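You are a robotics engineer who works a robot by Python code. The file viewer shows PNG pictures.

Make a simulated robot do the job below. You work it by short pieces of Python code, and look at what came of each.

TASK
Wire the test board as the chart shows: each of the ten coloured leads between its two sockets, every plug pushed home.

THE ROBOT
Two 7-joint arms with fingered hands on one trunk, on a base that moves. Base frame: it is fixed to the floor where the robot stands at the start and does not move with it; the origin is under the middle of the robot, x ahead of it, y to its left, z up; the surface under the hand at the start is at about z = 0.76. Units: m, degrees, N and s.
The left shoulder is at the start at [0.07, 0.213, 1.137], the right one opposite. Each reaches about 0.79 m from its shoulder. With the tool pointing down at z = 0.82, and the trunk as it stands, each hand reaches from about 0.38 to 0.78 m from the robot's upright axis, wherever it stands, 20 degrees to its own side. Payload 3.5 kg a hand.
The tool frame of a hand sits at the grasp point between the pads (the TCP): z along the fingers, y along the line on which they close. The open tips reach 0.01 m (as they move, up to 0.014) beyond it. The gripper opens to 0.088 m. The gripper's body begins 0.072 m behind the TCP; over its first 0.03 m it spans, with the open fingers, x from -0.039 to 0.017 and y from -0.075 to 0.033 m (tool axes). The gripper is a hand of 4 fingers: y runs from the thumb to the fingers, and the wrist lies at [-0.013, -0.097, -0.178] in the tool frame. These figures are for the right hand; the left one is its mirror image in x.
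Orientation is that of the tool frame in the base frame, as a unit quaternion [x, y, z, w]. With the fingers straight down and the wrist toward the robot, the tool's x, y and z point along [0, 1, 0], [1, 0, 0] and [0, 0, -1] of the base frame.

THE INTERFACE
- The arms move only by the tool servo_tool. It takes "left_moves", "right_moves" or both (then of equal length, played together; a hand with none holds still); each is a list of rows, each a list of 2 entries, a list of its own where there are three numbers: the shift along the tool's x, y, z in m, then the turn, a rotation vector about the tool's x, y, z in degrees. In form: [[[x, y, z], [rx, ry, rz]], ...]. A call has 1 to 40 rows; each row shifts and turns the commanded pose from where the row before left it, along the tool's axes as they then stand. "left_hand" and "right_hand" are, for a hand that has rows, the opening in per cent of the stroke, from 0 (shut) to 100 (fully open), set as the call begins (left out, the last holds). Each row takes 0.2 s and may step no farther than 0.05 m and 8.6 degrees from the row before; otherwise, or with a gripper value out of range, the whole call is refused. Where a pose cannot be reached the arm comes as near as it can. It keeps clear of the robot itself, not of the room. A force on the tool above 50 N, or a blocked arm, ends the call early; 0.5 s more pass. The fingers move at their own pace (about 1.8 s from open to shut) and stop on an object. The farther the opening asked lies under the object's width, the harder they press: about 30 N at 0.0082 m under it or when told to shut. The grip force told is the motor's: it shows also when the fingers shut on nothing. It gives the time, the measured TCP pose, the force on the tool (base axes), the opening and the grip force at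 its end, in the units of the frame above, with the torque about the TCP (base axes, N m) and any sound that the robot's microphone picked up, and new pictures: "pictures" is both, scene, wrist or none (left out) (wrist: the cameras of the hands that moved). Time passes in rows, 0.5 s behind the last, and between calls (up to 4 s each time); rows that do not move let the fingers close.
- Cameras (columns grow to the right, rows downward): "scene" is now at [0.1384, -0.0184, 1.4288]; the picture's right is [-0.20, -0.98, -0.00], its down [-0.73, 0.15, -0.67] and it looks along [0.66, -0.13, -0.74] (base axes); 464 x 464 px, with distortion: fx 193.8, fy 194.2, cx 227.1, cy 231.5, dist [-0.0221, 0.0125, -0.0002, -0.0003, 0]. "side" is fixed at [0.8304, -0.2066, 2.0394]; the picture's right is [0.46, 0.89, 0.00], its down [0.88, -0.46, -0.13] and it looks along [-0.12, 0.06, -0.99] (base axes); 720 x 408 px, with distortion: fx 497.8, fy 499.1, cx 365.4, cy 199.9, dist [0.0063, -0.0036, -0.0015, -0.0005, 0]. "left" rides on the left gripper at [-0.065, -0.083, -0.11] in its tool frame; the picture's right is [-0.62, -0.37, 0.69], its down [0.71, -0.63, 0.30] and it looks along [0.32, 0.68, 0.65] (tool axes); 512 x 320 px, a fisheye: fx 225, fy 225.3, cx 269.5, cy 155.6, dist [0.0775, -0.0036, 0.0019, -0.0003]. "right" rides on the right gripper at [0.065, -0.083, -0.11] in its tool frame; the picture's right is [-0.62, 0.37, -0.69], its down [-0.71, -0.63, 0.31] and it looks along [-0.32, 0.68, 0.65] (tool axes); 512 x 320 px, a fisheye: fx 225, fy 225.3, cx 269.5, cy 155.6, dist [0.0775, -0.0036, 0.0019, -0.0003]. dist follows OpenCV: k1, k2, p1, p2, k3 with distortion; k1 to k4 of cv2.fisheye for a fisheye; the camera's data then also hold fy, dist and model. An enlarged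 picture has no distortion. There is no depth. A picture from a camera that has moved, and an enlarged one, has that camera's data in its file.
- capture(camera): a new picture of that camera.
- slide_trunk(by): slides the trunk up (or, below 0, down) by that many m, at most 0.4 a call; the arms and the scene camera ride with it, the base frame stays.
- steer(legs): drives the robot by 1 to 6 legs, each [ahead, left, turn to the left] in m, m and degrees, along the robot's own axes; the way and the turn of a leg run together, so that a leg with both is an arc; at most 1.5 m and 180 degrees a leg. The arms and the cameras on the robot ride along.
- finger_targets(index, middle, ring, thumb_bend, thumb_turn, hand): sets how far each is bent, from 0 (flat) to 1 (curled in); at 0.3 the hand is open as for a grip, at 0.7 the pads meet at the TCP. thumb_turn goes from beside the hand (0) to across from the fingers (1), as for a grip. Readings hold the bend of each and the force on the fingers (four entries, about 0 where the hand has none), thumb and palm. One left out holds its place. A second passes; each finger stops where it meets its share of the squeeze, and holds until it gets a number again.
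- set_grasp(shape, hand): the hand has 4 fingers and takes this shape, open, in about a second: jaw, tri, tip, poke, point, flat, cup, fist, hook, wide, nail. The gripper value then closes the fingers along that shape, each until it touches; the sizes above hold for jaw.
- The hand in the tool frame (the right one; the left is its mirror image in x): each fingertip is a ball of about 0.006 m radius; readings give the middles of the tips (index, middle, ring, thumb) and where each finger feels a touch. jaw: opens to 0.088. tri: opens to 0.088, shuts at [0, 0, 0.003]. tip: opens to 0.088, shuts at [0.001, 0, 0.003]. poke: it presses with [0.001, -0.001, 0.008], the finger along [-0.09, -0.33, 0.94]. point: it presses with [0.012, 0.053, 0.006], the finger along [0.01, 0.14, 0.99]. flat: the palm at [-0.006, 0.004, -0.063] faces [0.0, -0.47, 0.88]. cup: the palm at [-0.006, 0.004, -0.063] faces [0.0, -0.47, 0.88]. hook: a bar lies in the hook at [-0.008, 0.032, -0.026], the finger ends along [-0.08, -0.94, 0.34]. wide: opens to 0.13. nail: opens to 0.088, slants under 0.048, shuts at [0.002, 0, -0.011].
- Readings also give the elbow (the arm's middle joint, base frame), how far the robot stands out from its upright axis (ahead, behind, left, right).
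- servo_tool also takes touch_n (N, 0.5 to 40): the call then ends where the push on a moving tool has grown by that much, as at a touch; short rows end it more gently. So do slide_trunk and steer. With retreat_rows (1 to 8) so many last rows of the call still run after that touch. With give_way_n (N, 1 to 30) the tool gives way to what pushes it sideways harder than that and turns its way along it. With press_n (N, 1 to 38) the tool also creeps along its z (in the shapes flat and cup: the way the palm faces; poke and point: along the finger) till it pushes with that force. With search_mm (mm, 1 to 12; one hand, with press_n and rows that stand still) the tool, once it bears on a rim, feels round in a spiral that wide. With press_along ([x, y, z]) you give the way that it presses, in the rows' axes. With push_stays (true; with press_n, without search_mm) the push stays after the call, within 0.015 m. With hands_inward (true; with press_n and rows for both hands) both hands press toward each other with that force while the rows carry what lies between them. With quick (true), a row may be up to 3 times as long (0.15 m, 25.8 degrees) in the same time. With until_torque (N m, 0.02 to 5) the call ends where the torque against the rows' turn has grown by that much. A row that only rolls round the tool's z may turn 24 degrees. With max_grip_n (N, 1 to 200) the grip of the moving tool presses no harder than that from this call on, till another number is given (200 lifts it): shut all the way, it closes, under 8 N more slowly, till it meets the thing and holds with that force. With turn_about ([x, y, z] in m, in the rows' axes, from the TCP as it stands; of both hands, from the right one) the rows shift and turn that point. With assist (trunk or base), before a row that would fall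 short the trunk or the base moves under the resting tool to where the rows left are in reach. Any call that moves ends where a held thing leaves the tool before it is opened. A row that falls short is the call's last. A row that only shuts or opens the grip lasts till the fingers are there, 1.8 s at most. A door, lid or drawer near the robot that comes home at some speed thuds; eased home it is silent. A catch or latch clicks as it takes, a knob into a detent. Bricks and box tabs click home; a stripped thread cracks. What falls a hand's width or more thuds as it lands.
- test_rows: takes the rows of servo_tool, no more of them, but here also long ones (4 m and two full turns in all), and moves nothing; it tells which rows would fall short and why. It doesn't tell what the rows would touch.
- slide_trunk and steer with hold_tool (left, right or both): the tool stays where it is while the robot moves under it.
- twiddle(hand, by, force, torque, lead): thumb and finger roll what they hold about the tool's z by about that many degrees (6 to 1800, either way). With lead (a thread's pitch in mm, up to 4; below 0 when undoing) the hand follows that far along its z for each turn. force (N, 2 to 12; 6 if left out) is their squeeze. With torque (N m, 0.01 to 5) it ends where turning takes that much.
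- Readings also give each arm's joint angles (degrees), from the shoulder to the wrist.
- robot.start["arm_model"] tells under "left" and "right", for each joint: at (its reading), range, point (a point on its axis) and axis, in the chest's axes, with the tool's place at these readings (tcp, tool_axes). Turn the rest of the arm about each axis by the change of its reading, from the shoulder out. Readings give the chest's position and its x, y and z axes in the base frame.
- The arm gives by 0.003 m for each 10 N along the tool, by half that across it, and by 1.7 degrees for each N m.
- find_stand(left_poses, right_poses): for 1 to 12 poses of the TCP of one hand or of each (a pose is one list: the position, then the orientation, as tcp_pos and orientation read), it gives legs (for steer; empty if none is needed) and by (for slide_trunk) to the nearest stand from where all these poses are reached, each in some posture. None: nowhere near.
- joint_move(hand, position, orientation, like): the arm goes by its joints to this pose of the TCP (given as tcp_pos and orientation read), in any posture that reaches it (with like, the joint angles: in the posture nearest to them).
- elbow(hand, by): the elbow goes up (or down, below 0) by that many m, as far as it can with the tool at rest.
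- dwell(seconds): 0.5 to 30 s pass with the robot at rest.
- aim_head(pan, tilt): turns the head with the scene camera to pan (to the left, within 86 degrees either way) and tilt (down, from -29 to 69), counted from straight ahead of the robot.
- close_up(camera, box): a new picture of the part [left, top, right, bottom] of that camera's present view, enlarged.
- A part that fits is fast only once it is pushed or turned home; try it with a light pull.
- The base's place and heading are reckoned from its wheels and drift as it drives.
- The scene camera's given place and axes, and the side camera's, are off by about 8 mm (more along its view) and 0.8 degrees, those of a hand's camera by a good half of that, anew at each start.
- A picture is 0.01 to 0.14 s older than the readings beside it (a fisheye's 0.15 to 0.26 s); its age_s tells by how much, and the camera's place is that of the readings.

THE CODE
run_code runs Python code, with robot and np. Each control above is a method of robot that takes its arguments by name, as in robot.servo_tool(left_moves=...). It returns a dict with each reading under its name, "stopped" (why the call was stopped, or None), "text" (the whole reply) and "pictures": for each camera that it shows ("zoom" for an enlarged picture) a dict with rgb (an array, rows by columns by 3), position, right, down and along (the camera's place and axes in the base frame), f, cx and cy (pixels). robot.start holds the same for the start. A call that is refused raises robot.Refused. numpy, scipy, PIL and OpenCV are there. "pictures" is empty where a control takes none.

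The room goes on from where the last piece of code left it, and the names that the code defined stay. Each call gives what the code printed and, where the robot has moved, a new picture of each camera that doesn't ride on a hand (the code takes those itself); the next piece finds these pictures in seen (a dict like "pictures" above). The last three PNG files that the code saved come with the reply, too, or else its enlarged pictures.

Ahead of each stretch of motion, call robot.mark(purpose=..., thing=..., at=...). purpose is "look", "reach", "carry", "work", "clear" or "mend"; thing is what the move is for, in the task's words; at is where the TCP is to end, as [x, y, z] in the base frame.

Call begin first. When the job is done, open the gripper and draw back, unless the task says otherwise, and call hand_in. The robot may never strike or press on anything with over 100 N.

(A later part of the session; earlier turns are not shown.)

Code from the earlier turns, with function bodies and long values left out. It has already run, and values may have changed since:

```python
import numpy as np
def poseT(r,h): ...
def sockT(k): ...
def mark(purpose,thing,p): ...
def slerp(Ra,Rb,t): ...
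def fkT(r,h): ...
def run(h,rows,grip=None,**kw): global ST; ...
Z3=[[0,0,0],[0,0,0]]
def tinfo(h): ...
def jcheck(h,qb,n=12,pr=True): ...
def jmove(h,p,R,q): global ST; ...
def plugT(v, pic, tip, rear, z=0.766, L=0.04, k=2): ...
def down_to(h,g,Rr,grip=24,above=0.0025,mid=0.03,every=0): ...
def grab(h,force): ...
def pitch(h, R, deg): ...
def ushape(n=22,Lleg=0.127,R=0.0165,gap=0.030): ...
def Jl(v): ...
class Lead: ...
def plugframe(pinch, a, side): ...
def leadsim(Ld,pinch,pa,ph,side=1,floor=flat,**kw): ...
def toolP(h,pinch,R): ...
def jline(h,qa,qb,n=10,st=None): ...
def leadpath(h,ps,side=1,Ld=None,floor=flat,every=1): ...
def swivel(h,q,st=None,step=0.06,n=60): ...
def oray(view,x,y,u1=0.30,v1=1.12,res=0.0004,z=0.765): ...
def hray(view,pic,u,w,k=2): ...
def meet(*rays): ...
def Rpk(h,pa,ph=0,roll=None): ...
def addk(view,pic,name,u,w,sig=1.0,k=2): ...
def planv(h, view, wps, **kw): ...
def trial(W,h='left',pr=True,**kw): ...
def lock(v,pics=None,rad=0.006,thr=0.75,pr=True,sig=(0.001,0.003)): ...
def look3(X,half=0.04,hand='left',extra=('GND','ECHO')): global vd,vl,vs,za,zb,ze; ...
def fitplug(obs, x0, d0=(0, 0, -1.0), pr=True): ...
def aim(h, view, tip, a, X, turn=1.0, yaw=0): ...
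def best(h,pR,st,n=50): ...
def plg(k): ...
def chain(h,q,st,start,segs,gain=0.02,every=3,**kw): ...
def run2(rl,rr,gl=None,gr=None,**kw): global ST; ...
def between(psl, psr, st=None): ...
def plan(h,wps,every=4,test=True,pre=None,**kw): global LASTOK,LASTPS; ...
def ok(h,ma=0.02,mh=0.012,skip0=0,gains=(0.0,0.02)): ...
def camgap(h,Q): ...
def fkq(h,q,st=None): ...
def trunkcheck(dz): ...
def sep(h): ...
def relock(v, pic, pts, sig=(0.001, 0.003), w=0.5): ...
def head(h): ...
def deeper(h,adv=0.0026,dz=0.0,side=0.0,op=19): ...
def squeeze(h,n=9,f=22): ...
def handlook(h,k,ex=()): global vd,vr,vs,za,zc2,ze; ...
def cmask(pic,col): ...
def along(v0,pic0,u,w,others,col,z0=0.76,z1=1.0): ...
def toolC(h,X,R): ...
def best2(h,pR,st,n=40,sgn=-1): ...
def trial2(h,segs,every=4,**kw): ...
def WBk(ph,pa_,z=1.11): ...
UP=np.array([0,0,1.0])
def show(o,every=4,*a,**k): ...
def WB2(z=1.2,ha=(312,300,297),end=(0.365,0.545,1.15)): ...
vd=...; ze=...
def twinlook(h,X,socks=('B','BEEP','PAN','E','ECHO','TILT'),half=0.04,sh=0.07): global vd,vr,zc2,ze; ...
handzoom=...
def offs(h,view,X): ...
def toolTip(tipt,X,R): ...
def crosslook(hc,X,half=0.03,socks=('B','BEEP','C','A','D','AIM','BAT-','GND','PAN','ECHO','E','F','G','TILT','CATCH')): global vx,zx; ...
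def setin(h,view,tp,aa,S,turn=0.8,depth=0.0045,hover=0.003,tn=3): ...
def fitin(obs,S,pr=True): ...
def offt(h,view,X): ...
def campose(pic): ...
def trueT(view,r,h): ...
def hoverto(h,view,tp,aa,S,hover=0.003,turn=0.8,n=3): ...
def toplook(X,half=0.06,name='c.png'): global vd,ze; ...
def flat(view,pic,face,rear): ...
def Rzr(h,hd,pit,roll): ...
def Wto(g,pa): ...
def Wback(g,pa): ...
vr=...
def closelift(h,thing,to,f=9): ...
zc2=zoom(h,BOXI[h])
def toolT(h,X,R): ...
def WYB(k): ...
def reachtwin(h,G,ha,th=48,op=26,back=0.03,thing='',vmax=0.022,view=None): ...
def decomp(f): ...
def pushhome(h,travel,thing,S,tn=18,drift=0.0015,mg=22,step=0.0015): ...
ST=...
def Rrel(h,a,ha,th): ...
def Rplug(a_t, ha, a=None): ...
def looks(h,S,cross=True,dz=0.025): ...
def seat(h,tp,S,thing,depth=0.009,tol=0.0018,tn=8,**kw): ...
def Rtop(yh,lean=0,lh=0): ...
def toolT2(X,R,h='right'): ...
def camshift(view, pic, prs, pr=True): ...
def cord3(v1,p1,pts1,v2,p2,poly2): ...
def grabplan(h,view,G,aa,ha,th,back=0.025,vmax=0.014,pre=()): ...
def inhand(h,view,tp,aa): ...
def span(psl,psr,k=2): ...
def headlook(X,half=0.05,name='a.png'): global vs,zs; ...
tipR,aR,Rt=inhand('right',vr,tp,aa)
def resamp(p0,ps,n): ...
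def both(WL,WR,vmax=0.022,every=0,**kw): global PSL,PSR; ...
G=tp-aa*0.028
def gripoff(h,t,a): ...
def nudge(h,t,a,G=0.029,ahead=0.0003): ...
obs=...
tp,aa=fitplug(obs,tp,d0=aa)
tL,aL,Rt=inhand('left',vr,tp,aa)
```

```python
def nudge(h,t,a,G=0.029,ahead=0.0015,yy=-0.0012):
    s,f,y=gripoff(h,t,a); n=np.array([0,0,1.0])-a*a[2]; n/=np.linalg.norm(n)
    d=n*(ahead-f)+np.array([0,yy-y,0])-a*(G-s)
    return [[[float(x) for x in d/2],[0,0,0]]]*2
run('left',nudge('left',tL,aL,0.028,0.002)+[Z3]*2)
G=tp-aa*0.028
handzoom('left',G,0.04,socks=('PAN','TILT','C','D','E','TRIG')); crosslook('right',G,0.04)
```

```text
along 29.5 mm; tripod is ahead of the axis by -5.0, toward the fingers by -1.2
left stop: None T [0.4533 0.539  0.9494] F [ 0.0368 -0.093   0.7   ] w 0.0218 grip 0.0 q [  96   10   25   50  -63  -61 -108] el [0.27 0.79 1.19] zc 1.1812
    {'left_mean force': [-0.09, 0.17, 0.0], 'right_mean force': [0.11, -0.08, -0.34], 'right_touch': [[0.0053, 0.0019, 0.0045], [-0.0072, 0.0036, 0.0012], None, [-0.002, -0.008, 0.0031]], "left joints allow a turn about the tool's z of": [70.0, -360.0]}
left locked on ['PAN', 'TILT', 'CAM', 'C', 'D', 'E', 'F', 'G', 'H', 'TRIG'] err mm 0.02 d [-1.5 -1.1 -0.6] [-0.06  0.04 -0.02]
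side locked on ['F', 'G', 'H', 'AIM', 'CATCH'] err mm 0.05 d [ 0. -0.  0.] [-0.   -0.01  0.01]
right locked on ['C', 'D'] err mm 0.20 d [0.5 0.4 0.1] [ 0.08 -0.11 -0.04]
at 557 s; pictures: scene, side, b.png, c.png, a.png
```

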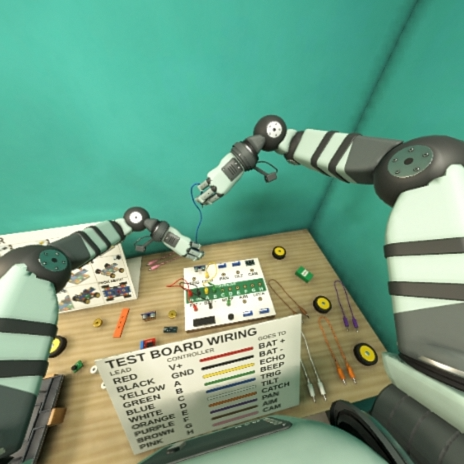

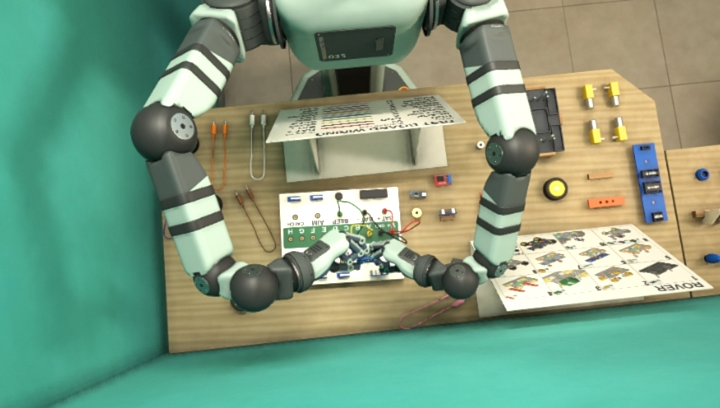

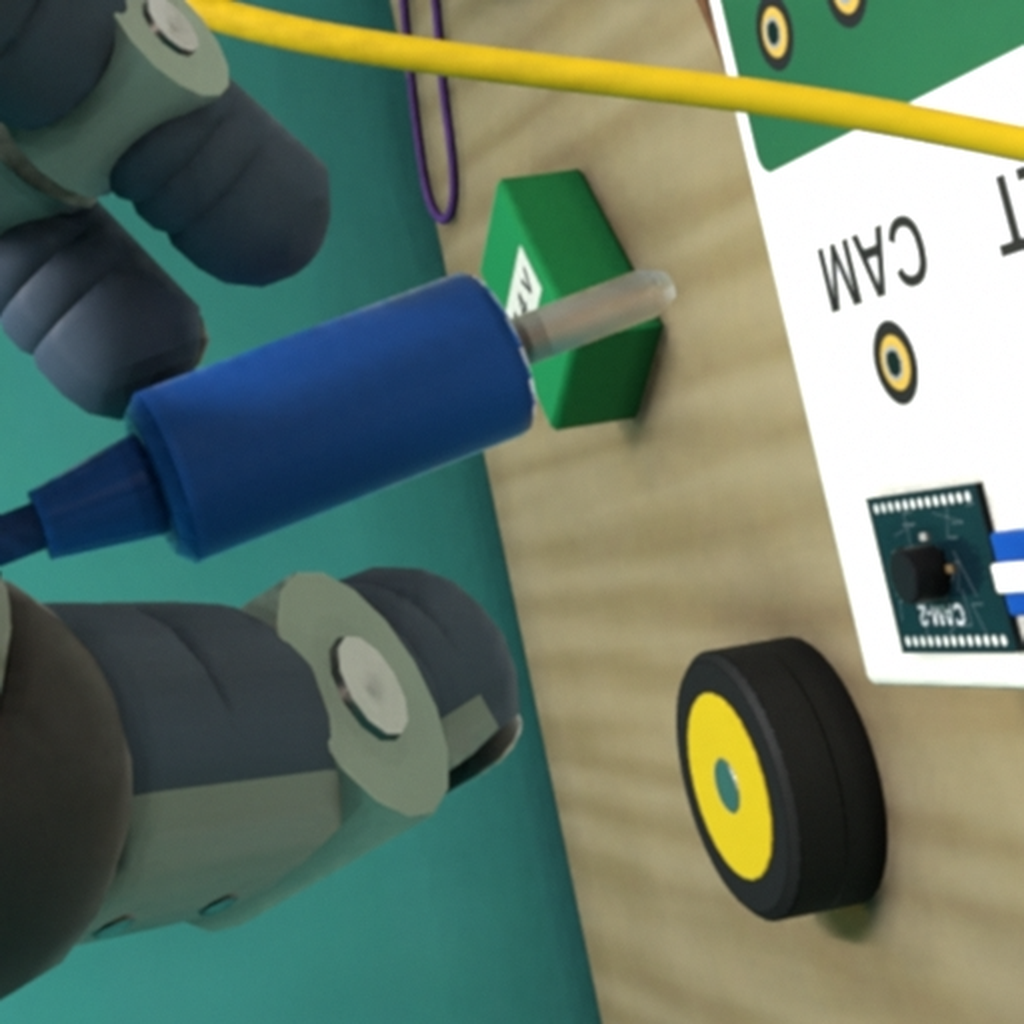

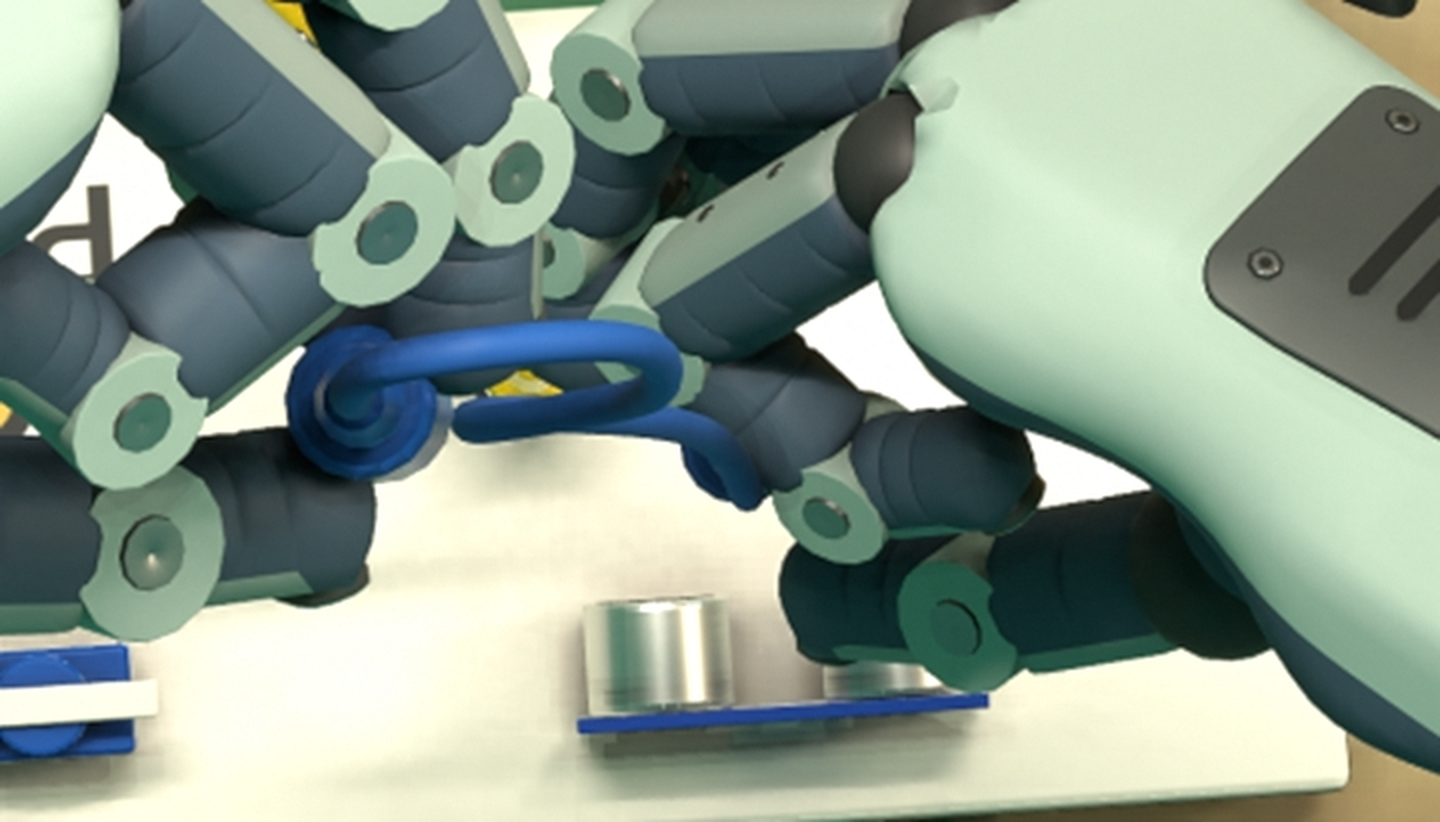

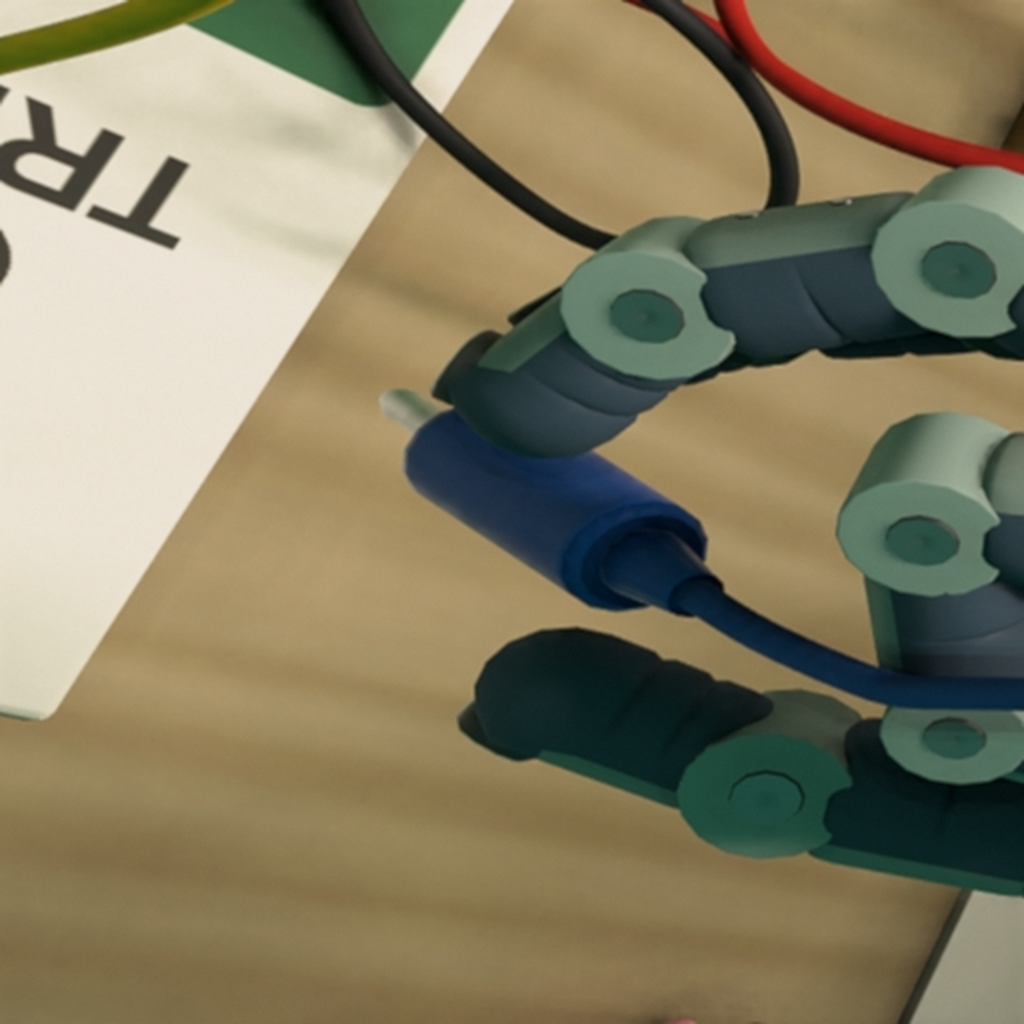

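```python
obs=[(vr,zc2,'tip',675,288),(vr,zc2,'face',498,350),(vr,zc2,'rear',163,480),(vr,zc2,'boot',39,524),
 (vx,zx,'tip',382,400),(vx,zx,'face',470,452),(vx,zx,'rear',634,554),(vx,zx,'boot',699,596)]
tp,aa=fitplug(obs,tp,d0=aa)
tL,aL,Rt=inhand('left',vr,tp,aa); s,f,y=gripoff('left',tL,aL)
if -0.0003<f<0.004:
    run('left',[Z3]*7,0,max_grip_n=8.5); tinfo('left')
    handzoom('left',G,0.04,socks=('PAN','TILT','C','D','E','TRIG')); crosslook('right',G,0.04)
```

```text
plug tip [0.4473 0.5372 0.9175] dir [-0.195  0.014 -0.981] tilt 11.3 heading 176 max res mm 0.68
in tool [-0.0216  0.0009  0.0214] [-0.7191 -0.0021  0.6949] th 46.0
along 28.6 mm; tripod is ahead of the axis by 2.1, toward the fingers by -1.3
left stop: None T [0.4533 0.539  0.9493] F [-0.093  -0.0368  0.    ] w 0.0027 grip 8.7 q [  96   10   25   50  -63  -61 -108] el [0.27 0.79 1.19] zc 1.1812
    {'left_mean force': [0.08, 0.06, -0.17], 'left_touch': [[-0.0072, 0.0059, 0.0057], [0.0047, 0.0058, 0.0021], None, [0.0001, -0.0054, 0.0034]], 'right_mean force': [-0.08, 0.01, -0.13], 'right_touch': [[0.0045, 0.0016, 0.0052], [-0.0071, 0.0043, 0.0015], None, [-0.0004, -0.0077, 0.0029]], "left joints allow a turn about the tool's z of": [70.0, -360.0]}
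  pinch [0.4544 0.5367 0.9462] ff [4.6, 4.8, 0.1, 0.0, 9.8, 0.1] tips [-0.0081, 0.0103, 0.0037] [-0.0002, -0.0086, 0.0026] touch [[-0.0072, 0.0059, 0.0057], [0.0047, 0.0058, 0.0021], None, [0.0001, -0.0054, 0.0034]] depth [0.0079, -0.0023, None, 0.0034]
left locked on ['PAN', 'TILT', 'C', 'D', 'E', 'F', 'G', 'H', 'TRIG', 'CAM'] err mm 0.03 d [-1.4 -1.1 -0.6] [-0.07  0.03 -0.02]
side locked on ['F', 'G', 'H', 'AIM', 'CATCH'] err mm 0.05 d [ 0. -0.  0.] [-0.   -0.01  0.01]
right locked on ['C', 'D'] err mm 0.21 d [0.6 0.4 0.1] [ 0.09 -0.12 -0.04]
at 560 s; pictures: scene, side, b.png, c.png, a.png
```

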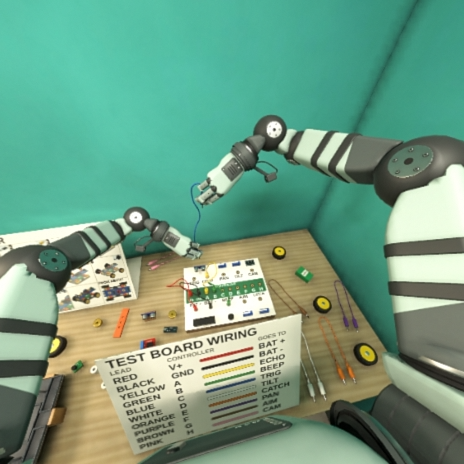

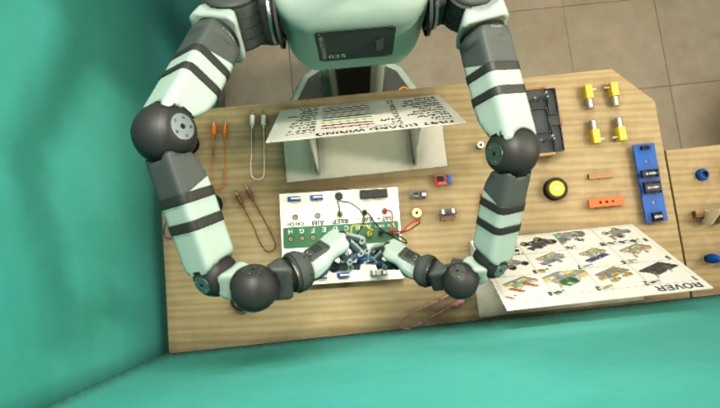

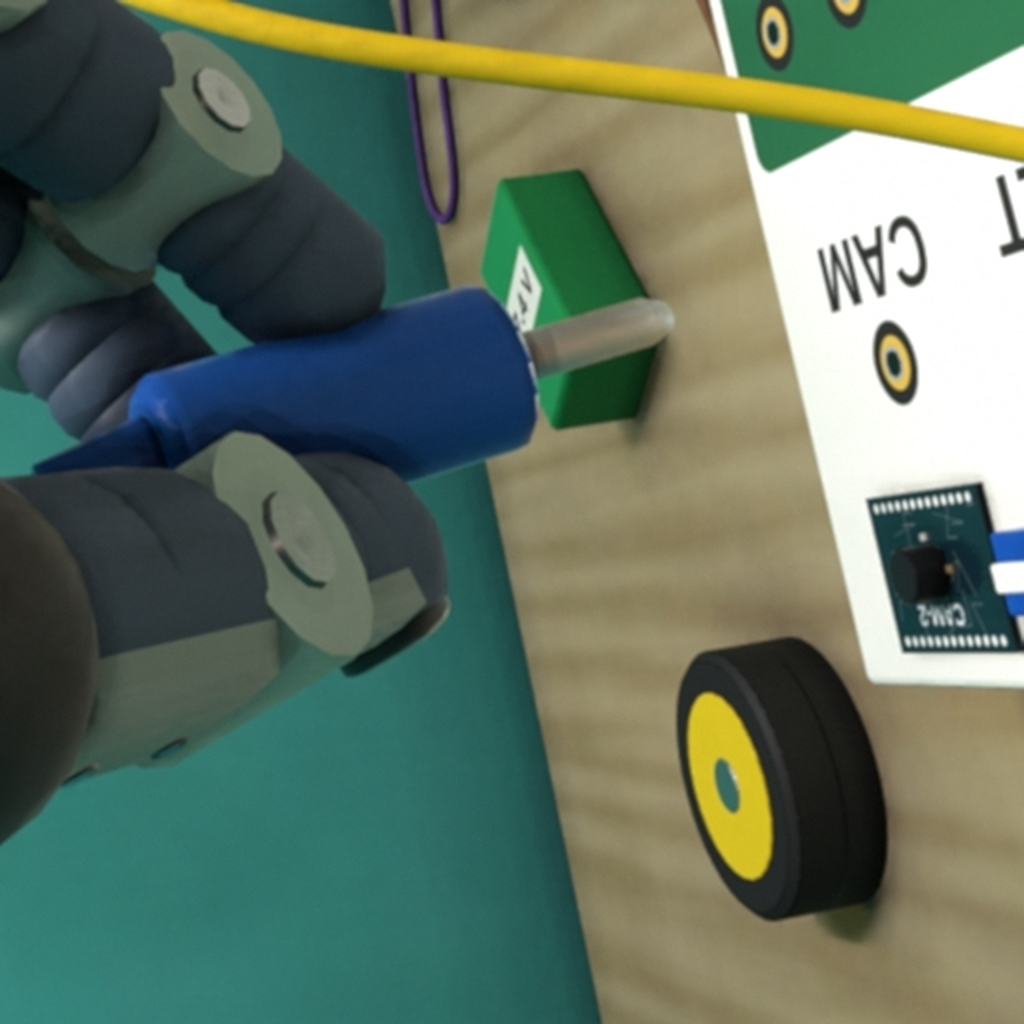

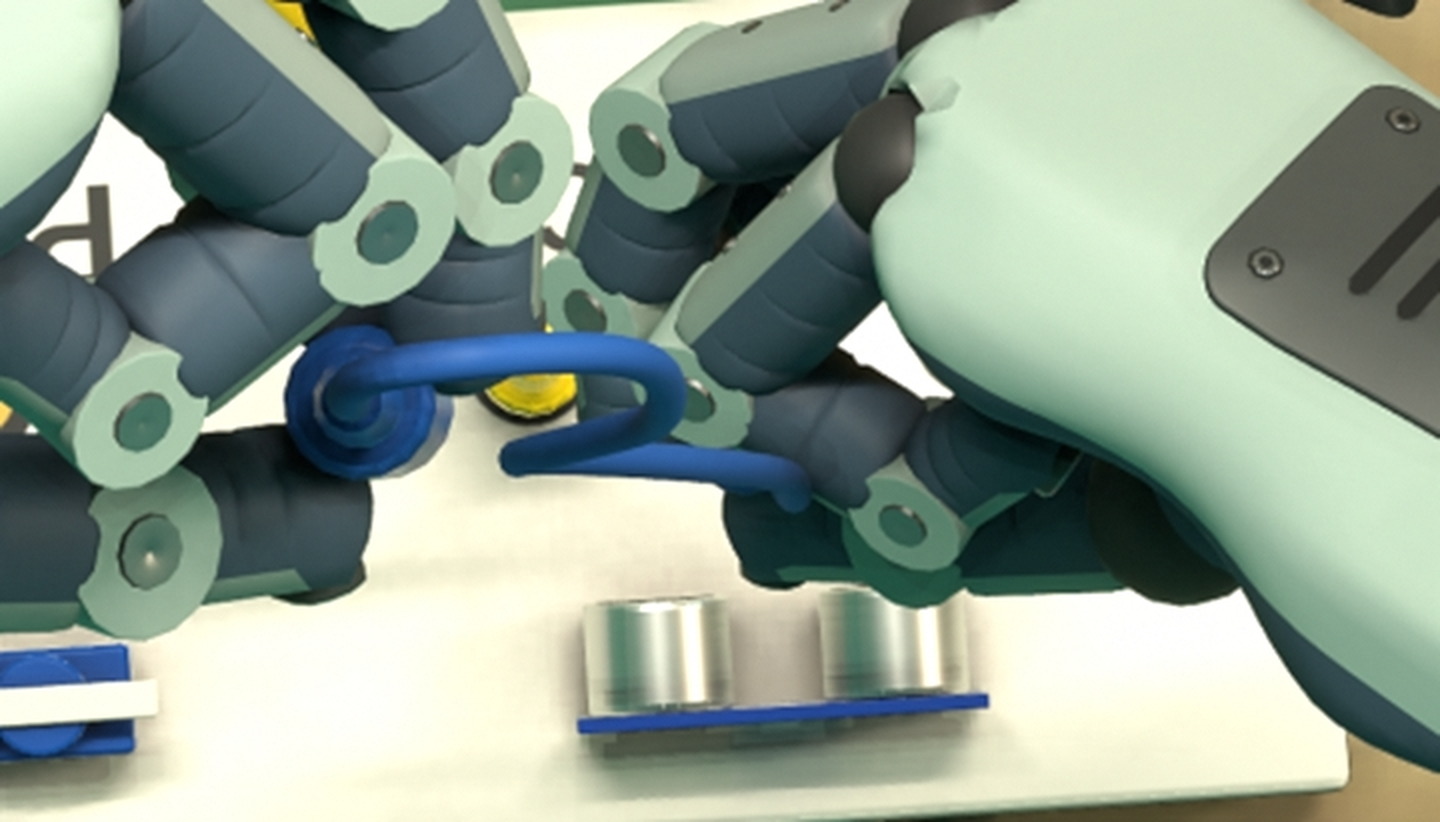

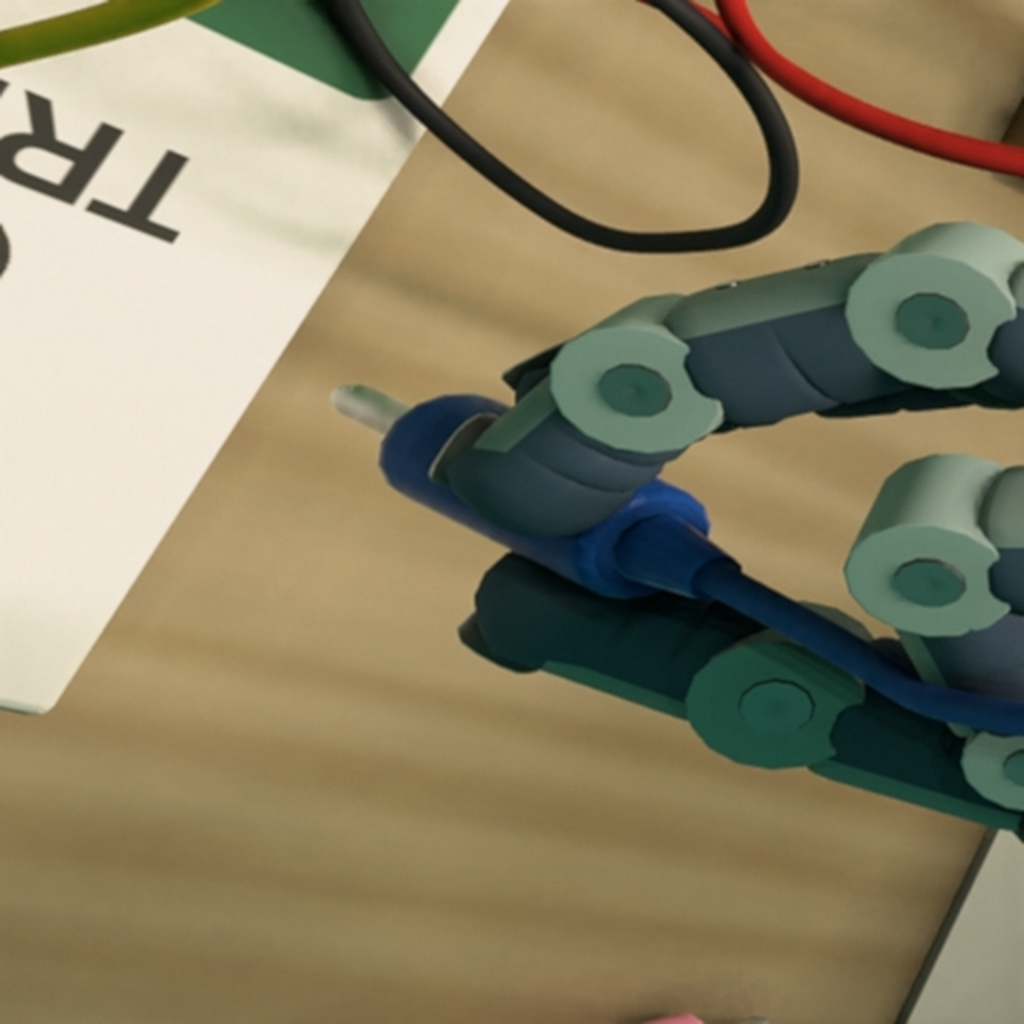

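```python
obs=[(vr,zc2,'tip',674,318),(vr,zc2,'face',503,361),(vr,zc2,'rear',165,455),
 (vx,zx,'tip',334,395),(vx,zx,'face',445,445),(vx,zx,'rear',644,540),(vx,zx,'boot',716,580)]
tp,aa=fitplug(obs,tp,d0=aa)
tL,aL,Rt=inhand('left',vr,tp,aa); gripoff('left',tL,aL)
S=sockT('TRIG')
def tov(h,view,wps):
    pt_,Rt_=trueT(view,ST,h); p,R=poseT(ST,h); M=R@Rt_.T
    return [(p+M@(a-pt_),M@b) for a,b in wps]
for ha in (298,290,284):
    Rg=Rplug(aL,ha)
    WL=tov('left',vr,[toolTip(tL,S+np.array([0.008,-0.008,0.07]),slerp(Rt,Rg,0.7)),toolTip(tL,S+UP*0.03,Rg),toolTip(tL,S+UP*0.01,Rg)])
    WR=[(np.array([0.44,0.485,1.0]),Rplug(aR,62))]
    print(ha); rl,rr,good,d=both(WL,WR,vmax=0.014,mh=0.003)
```

```text
plug tip [0.4489 0.5343 0.9166] dir [-0.122 -0.083 -0.989] tilt 8.5 heading -146 max res mm 0.54
in tool [-0.0194  0.0011  0.0239] [-0.6291 -0.0164  0.7771] th 39.0
along 28.8 mm; tripod is ahead of the axis by 2.3, toward the fingers by -1.9
298
gain 0.0 arm 0.043 rover @10 hand 0.022 plugs @10 maxerr 0.000 end q [  86    8   13   44  -63  -52 -121]
gain 0.02 arm 0.048 rover @10 hand 0.022 plugs @10 maxerr 0.000 end q [  90   11   22   54  -44  -56 -137]
11 rows: every row is in reach
gain 0.0 arm 0.131 wallB @0 hand 0.130 wallB @0 maxerr 0.000 end q [ 112   15   12   70  -65  -49 -118]
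gain 0.02 arm 0.131 wallB @0 hand 0.130 wallB @0 maxerr 0.000 end q [ 113   22   26   77  -42  -55 -134]
14 rows: every row is in reach
arms apart 0.102 @13
hand distance [0.219 0.209 0.203 0.199 0.194 0.188 0.182]
290
gain 0.0 arm 0.032 rover @10 hand 0.022 plugs @10 maxerr 0.000 end q [  79    8   28   31  -58  -73 -125]
gain 0.02 arm 0.045 rover @10 hand 0.022 plugs @10 maxerr 0.000 end q [  84   10   28   43  -43  -69 -139]
11 rows: every row is in reach
gain 0.0 arm 0.131 wallB @0 hand 0.130 wallB @0 maxerr 0.000 end q [ 112   15   12   70  -65  -49 -118]
gain 0.02 arm 0.131 wallB @0 hand 0.130 wallB @0 maxerr 0.000 end q [ 113   22   26   77  -42  -55 -134]
14 rows: every row is in reach
arms apart 0.104 @13
hand distance [0.218 0.209 0.203 0.198 0.193 0.188 0.182]
284
gain 0.0 arm 0.018 chart @10 hand 0.022 plugs @10 maxerr 0.000 end q [  75    6   38   23  -49  -86 -134]
gain 0.02 arm 0.041 chart @10 hand 0.022 plugs @10 maxerr 0.000 end q [  81    8   34   34  -38  -80 -145]
11 rows: every row is in reach
NOT RUN: margins too small or out of reach
gain 0.0 arm 0.131 wallB @0 hand 0.130 wallB @0 maxerr 0.000 end q [ 112   15   12   70  -65  -49 -118]
gain 0.02 arm 0.131 wallB @0 hand 0.130 wallB @0 maxerr 0.000 end q [ 113   22   26   77  -42  -55 -134]
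14 rows: every row is in reach
arms apart 0.105 @13
hand distance [0.218 0.209 0.202 0.197 0.192 0.188 0.181]
at 560 s; pictures: scene, side
```

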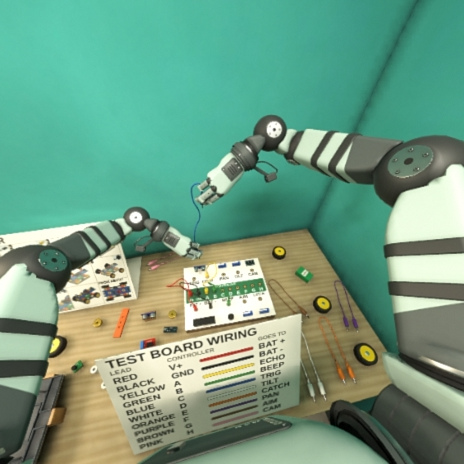

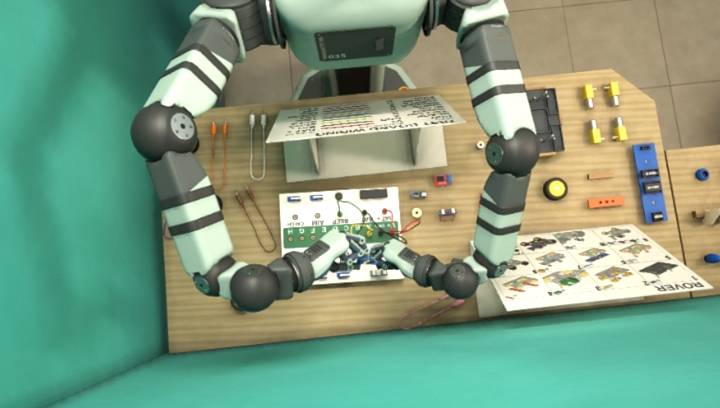

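```python
Rg=Rplug(aL,296)
WL=tov('left',vr,[toolTip(tL,S+np.array([0.008,-0.008,0.07]),slerp(Rt,Rg,0.7)),toolTip(tL,S+UP*0.03,Rg),toolTip(tL,S+UP*0.01,Rg)])
rl,rr,good,d=both(WL,WR,vmax=0.014,mh=0.003)
if good:
    mark('carry','blue plug to TRIG',WL[-1][0])
    run2(rl+[Z3]*2,rr+[Z3]*2); print(ST['stopped'])
    looks('left',S)
```

```text
gain 0.0 arm 0.039 rover @10 hand 0.022 plugs @10 maxerr 0.000 end q [  84    8   16   40  -63  -57 -121]
gain 0.02 arm 0.047 rover @10 hand 0.022 plugs @10 maxerr 0.000 end q [  89   11   23   51  -44  -59 -137]
11 rows: every row is in reach
gain 0.0 arm 0.131 wallB @0 hand 0.130 wallB @0 maxerr 0.000 end q [ 112   15   12   70  -65  -49 -118]
gain 0.02 arm 0.131 wallB @0 hand 0.130 wallB @0 maxerr 0.000 end q [ 113   22   26   77  -42  -55 -134]
14 rows: every row is in reach
arms apart 0.102 @13
hand distance [0.218 0.209 0.203 0.199 0.193 0.188 0.182]
left stop: None T [0.4474 0.5716 0.8389] F [-0.5753  0.0949  0.    ] w 0.0027 grip 8.6 q [  86    8   14   43  -62  -55 -122] el [0.27 0.78 1.13] zc 1.1792
    {'left_mean force': [-0.31, -0.12, -0.42], 'left_touch': [[-0.007, 0.006, 0.0046], [0.0054, 0.0067, 0.0018], None, [0.0002, -0.0054, 0.0029]], 'right_mean force': [0.13, 0.08, 0.42], 'right_touch': [[0.005, 0.0037, 0.0047], [-0.0068, 0.0039, 0.0025], None, [-0.0007, -0.007, 0.0023]], "left joints allow a turn about the tool's z of": [60.0, -360.0], "right joints allow a turn about the tool's z of": [150.0, -60.0]}
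right stop: None T [0.4414 0.4854 0.998 ] F [ 0.4823 -0.1317  0.    ] w 0.0065 grip 9.1 q [ 114   15   12   72  -64  -49 -120] el [0.25 0.25 1.27] zc 1.1792
    {'left_mean force': [-0.31, -0.12, -0.42], 'left_touch': [[-0.007, 0.006, 0.0046], [0.0054, 0.0067, 0.0018], None, [0.0002, -0.0054, 0.0029]], 'right_mean force': [0.13, 0.08, 0.42], 'right_touch': [[0.005, 0.0037, 0.0047], [-0.0068, 0.0039, 0.0025], None, [-0.0007, -0.007, 0.0023]], "left joints allow a turn about the tool's z of": [60.0, -360.0], "right joints allow a turn about the tool's z of": [150.0, -60.0]}
None
left locked on ['C', 'TRIG'] err mm 0.03 d [ 0.1 -0.3  0.6] [-0.01 -0.05 -0.14]
side locked on ['C', 'F', 'G', 'H', 'AIM', 'CATCH'] err mm 0.05 d [ 0. -0.  0.] [-0.   -0.01  0.  ]
right locked on ['C', 'D'] err mm 0.07 d [0.6 0.4 0.7] [ 0.11 -0.07 -0.09]
at 563 s; pictures: scene, side, b.png, c.png, a.png
```

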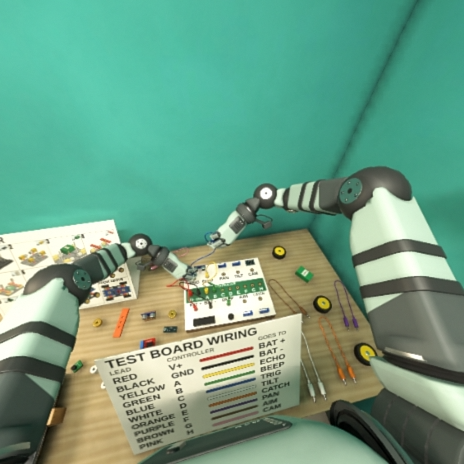

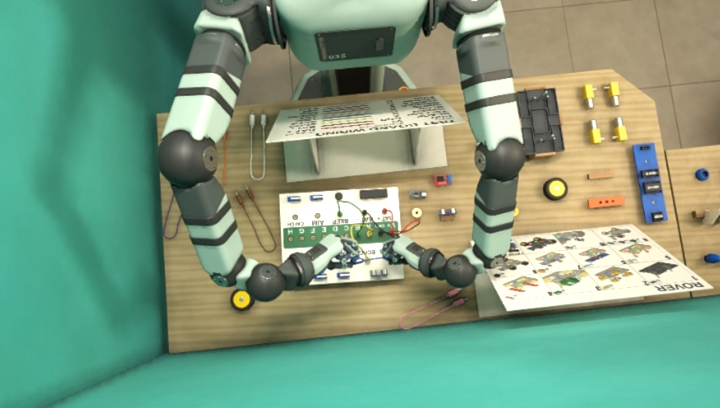

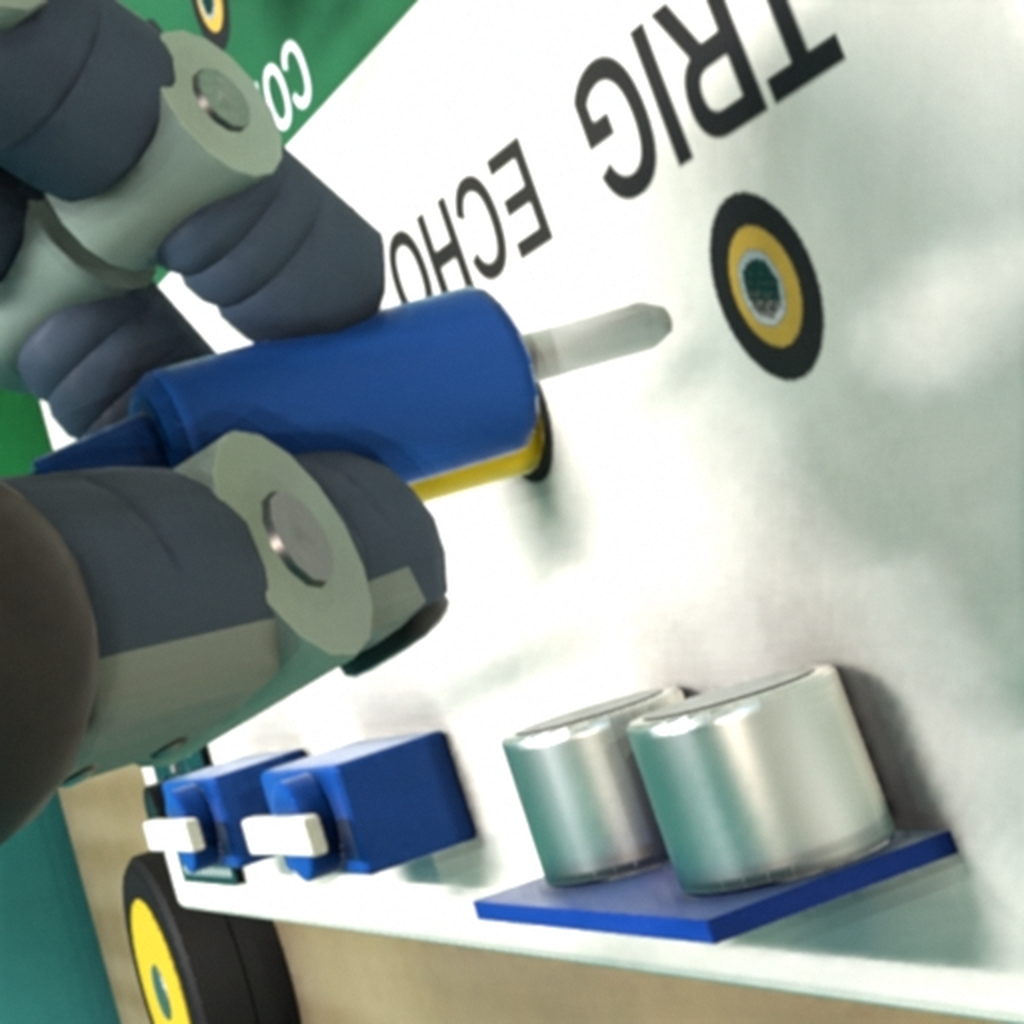

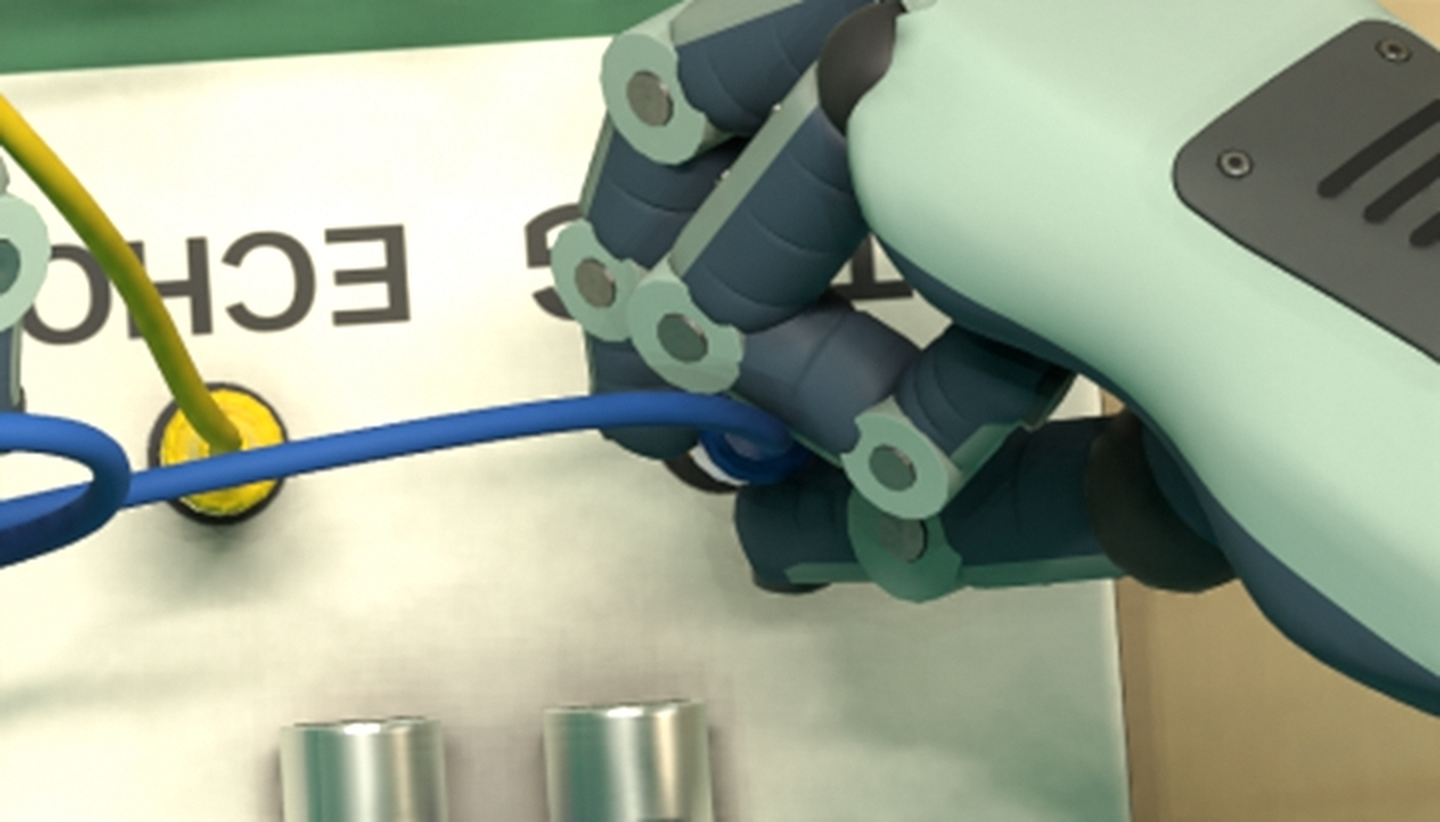

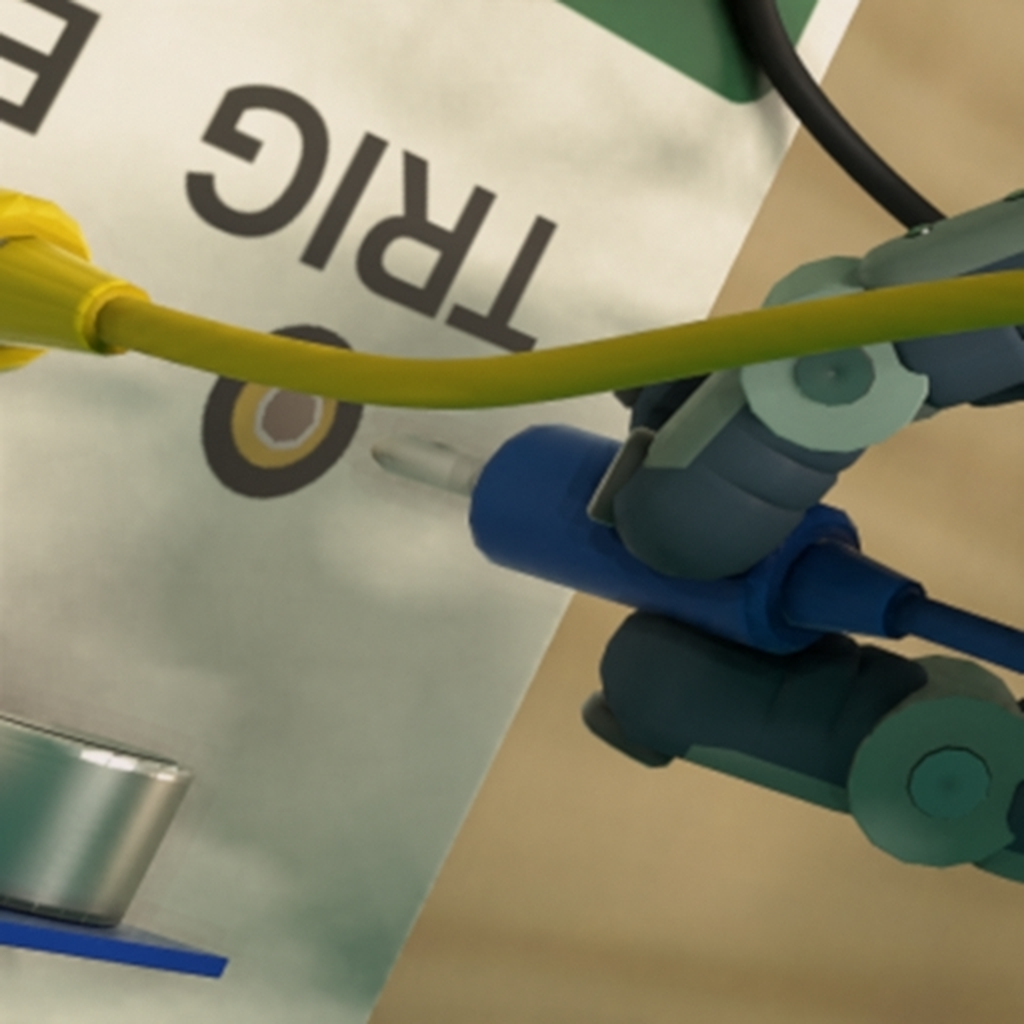

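```python
relock(vx,zx,{'TRIG':(282,411)})
obs=[(vr,zc2,'tip',672,321),(vr,zc2,'face',503,363),(vr,zc2,'rear',165,455),
 (vx,zx,'tip',371,453),(vx,zx,'face',527,493),(vx,zx,'rear',803,578),(vx,zx,'boot',905,609),(vd,ze,'rear',756,433)]
tp,aa=fitplug(obs,S+UP*0.01); print((tp-S)*1000)
rows=hoverto('left',vr,tp,aa,S,hover=0.003)
run('left',rows+[Z3]*2)
looks('left',S)
```

```text
relock right [0.6 0.3 0.9] [ 0.11 -0.07 -0.12] {'TRIG': [-0.7, 0.3]}
plug tip [0.4465 0.5694 0.8066] dir [-0.    -0.012 -1.   ] tilt 0.7 heading -90 max res mm 1.05
[0.8218 0.563  9.0706]
move [-0.8 -0.9 -6.1]
left stop: None T [0.4461 0.5704 0.8322] F [ 0.0736 -0.186  -0.4   ] w 0.0027 grip 8.5 q [  86    8   14   43  -62  -55 -123] el [0.27 0.78 1.13] zc 1.1792
    {'left_mean force': [-0.02, 0.19, 0.09], 'left_touch': [[-0.0063, 0.0054, 0.0046], [0.0053, 0.0066, 0.0016], None, [0.0004, -0.0041, 0.0033]], 'right_mean force': [0.18, -0.13, -0.45], 'right_touch': [[0.0049, 0.0033, 0.0048], [-0.0066, 0.0039, 0.0023], None, [-0.0013, -0.0064, 0.0024]], "left joints allow a turn about the tool's z of": [60.0, -360.0]}
left locked on ['TRIG'] err mm 0.00 d [-0.1  0.   0. ] [ 0.  0. -0.]
side locked on ['C', 'F', 'G', 'H', 'AIM', 'CATCH'] err mm 0.05 d [ 0. -0.  0.] [-0.   -0.01  0.  ]
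right locked on ['C', 'D'] err mm 0.08 d [0.5 0.2 0.6] [ 0.09 -0.05 -0.07]
at 564 s; pictures: scene, side, b.png, c.png, a.png
```

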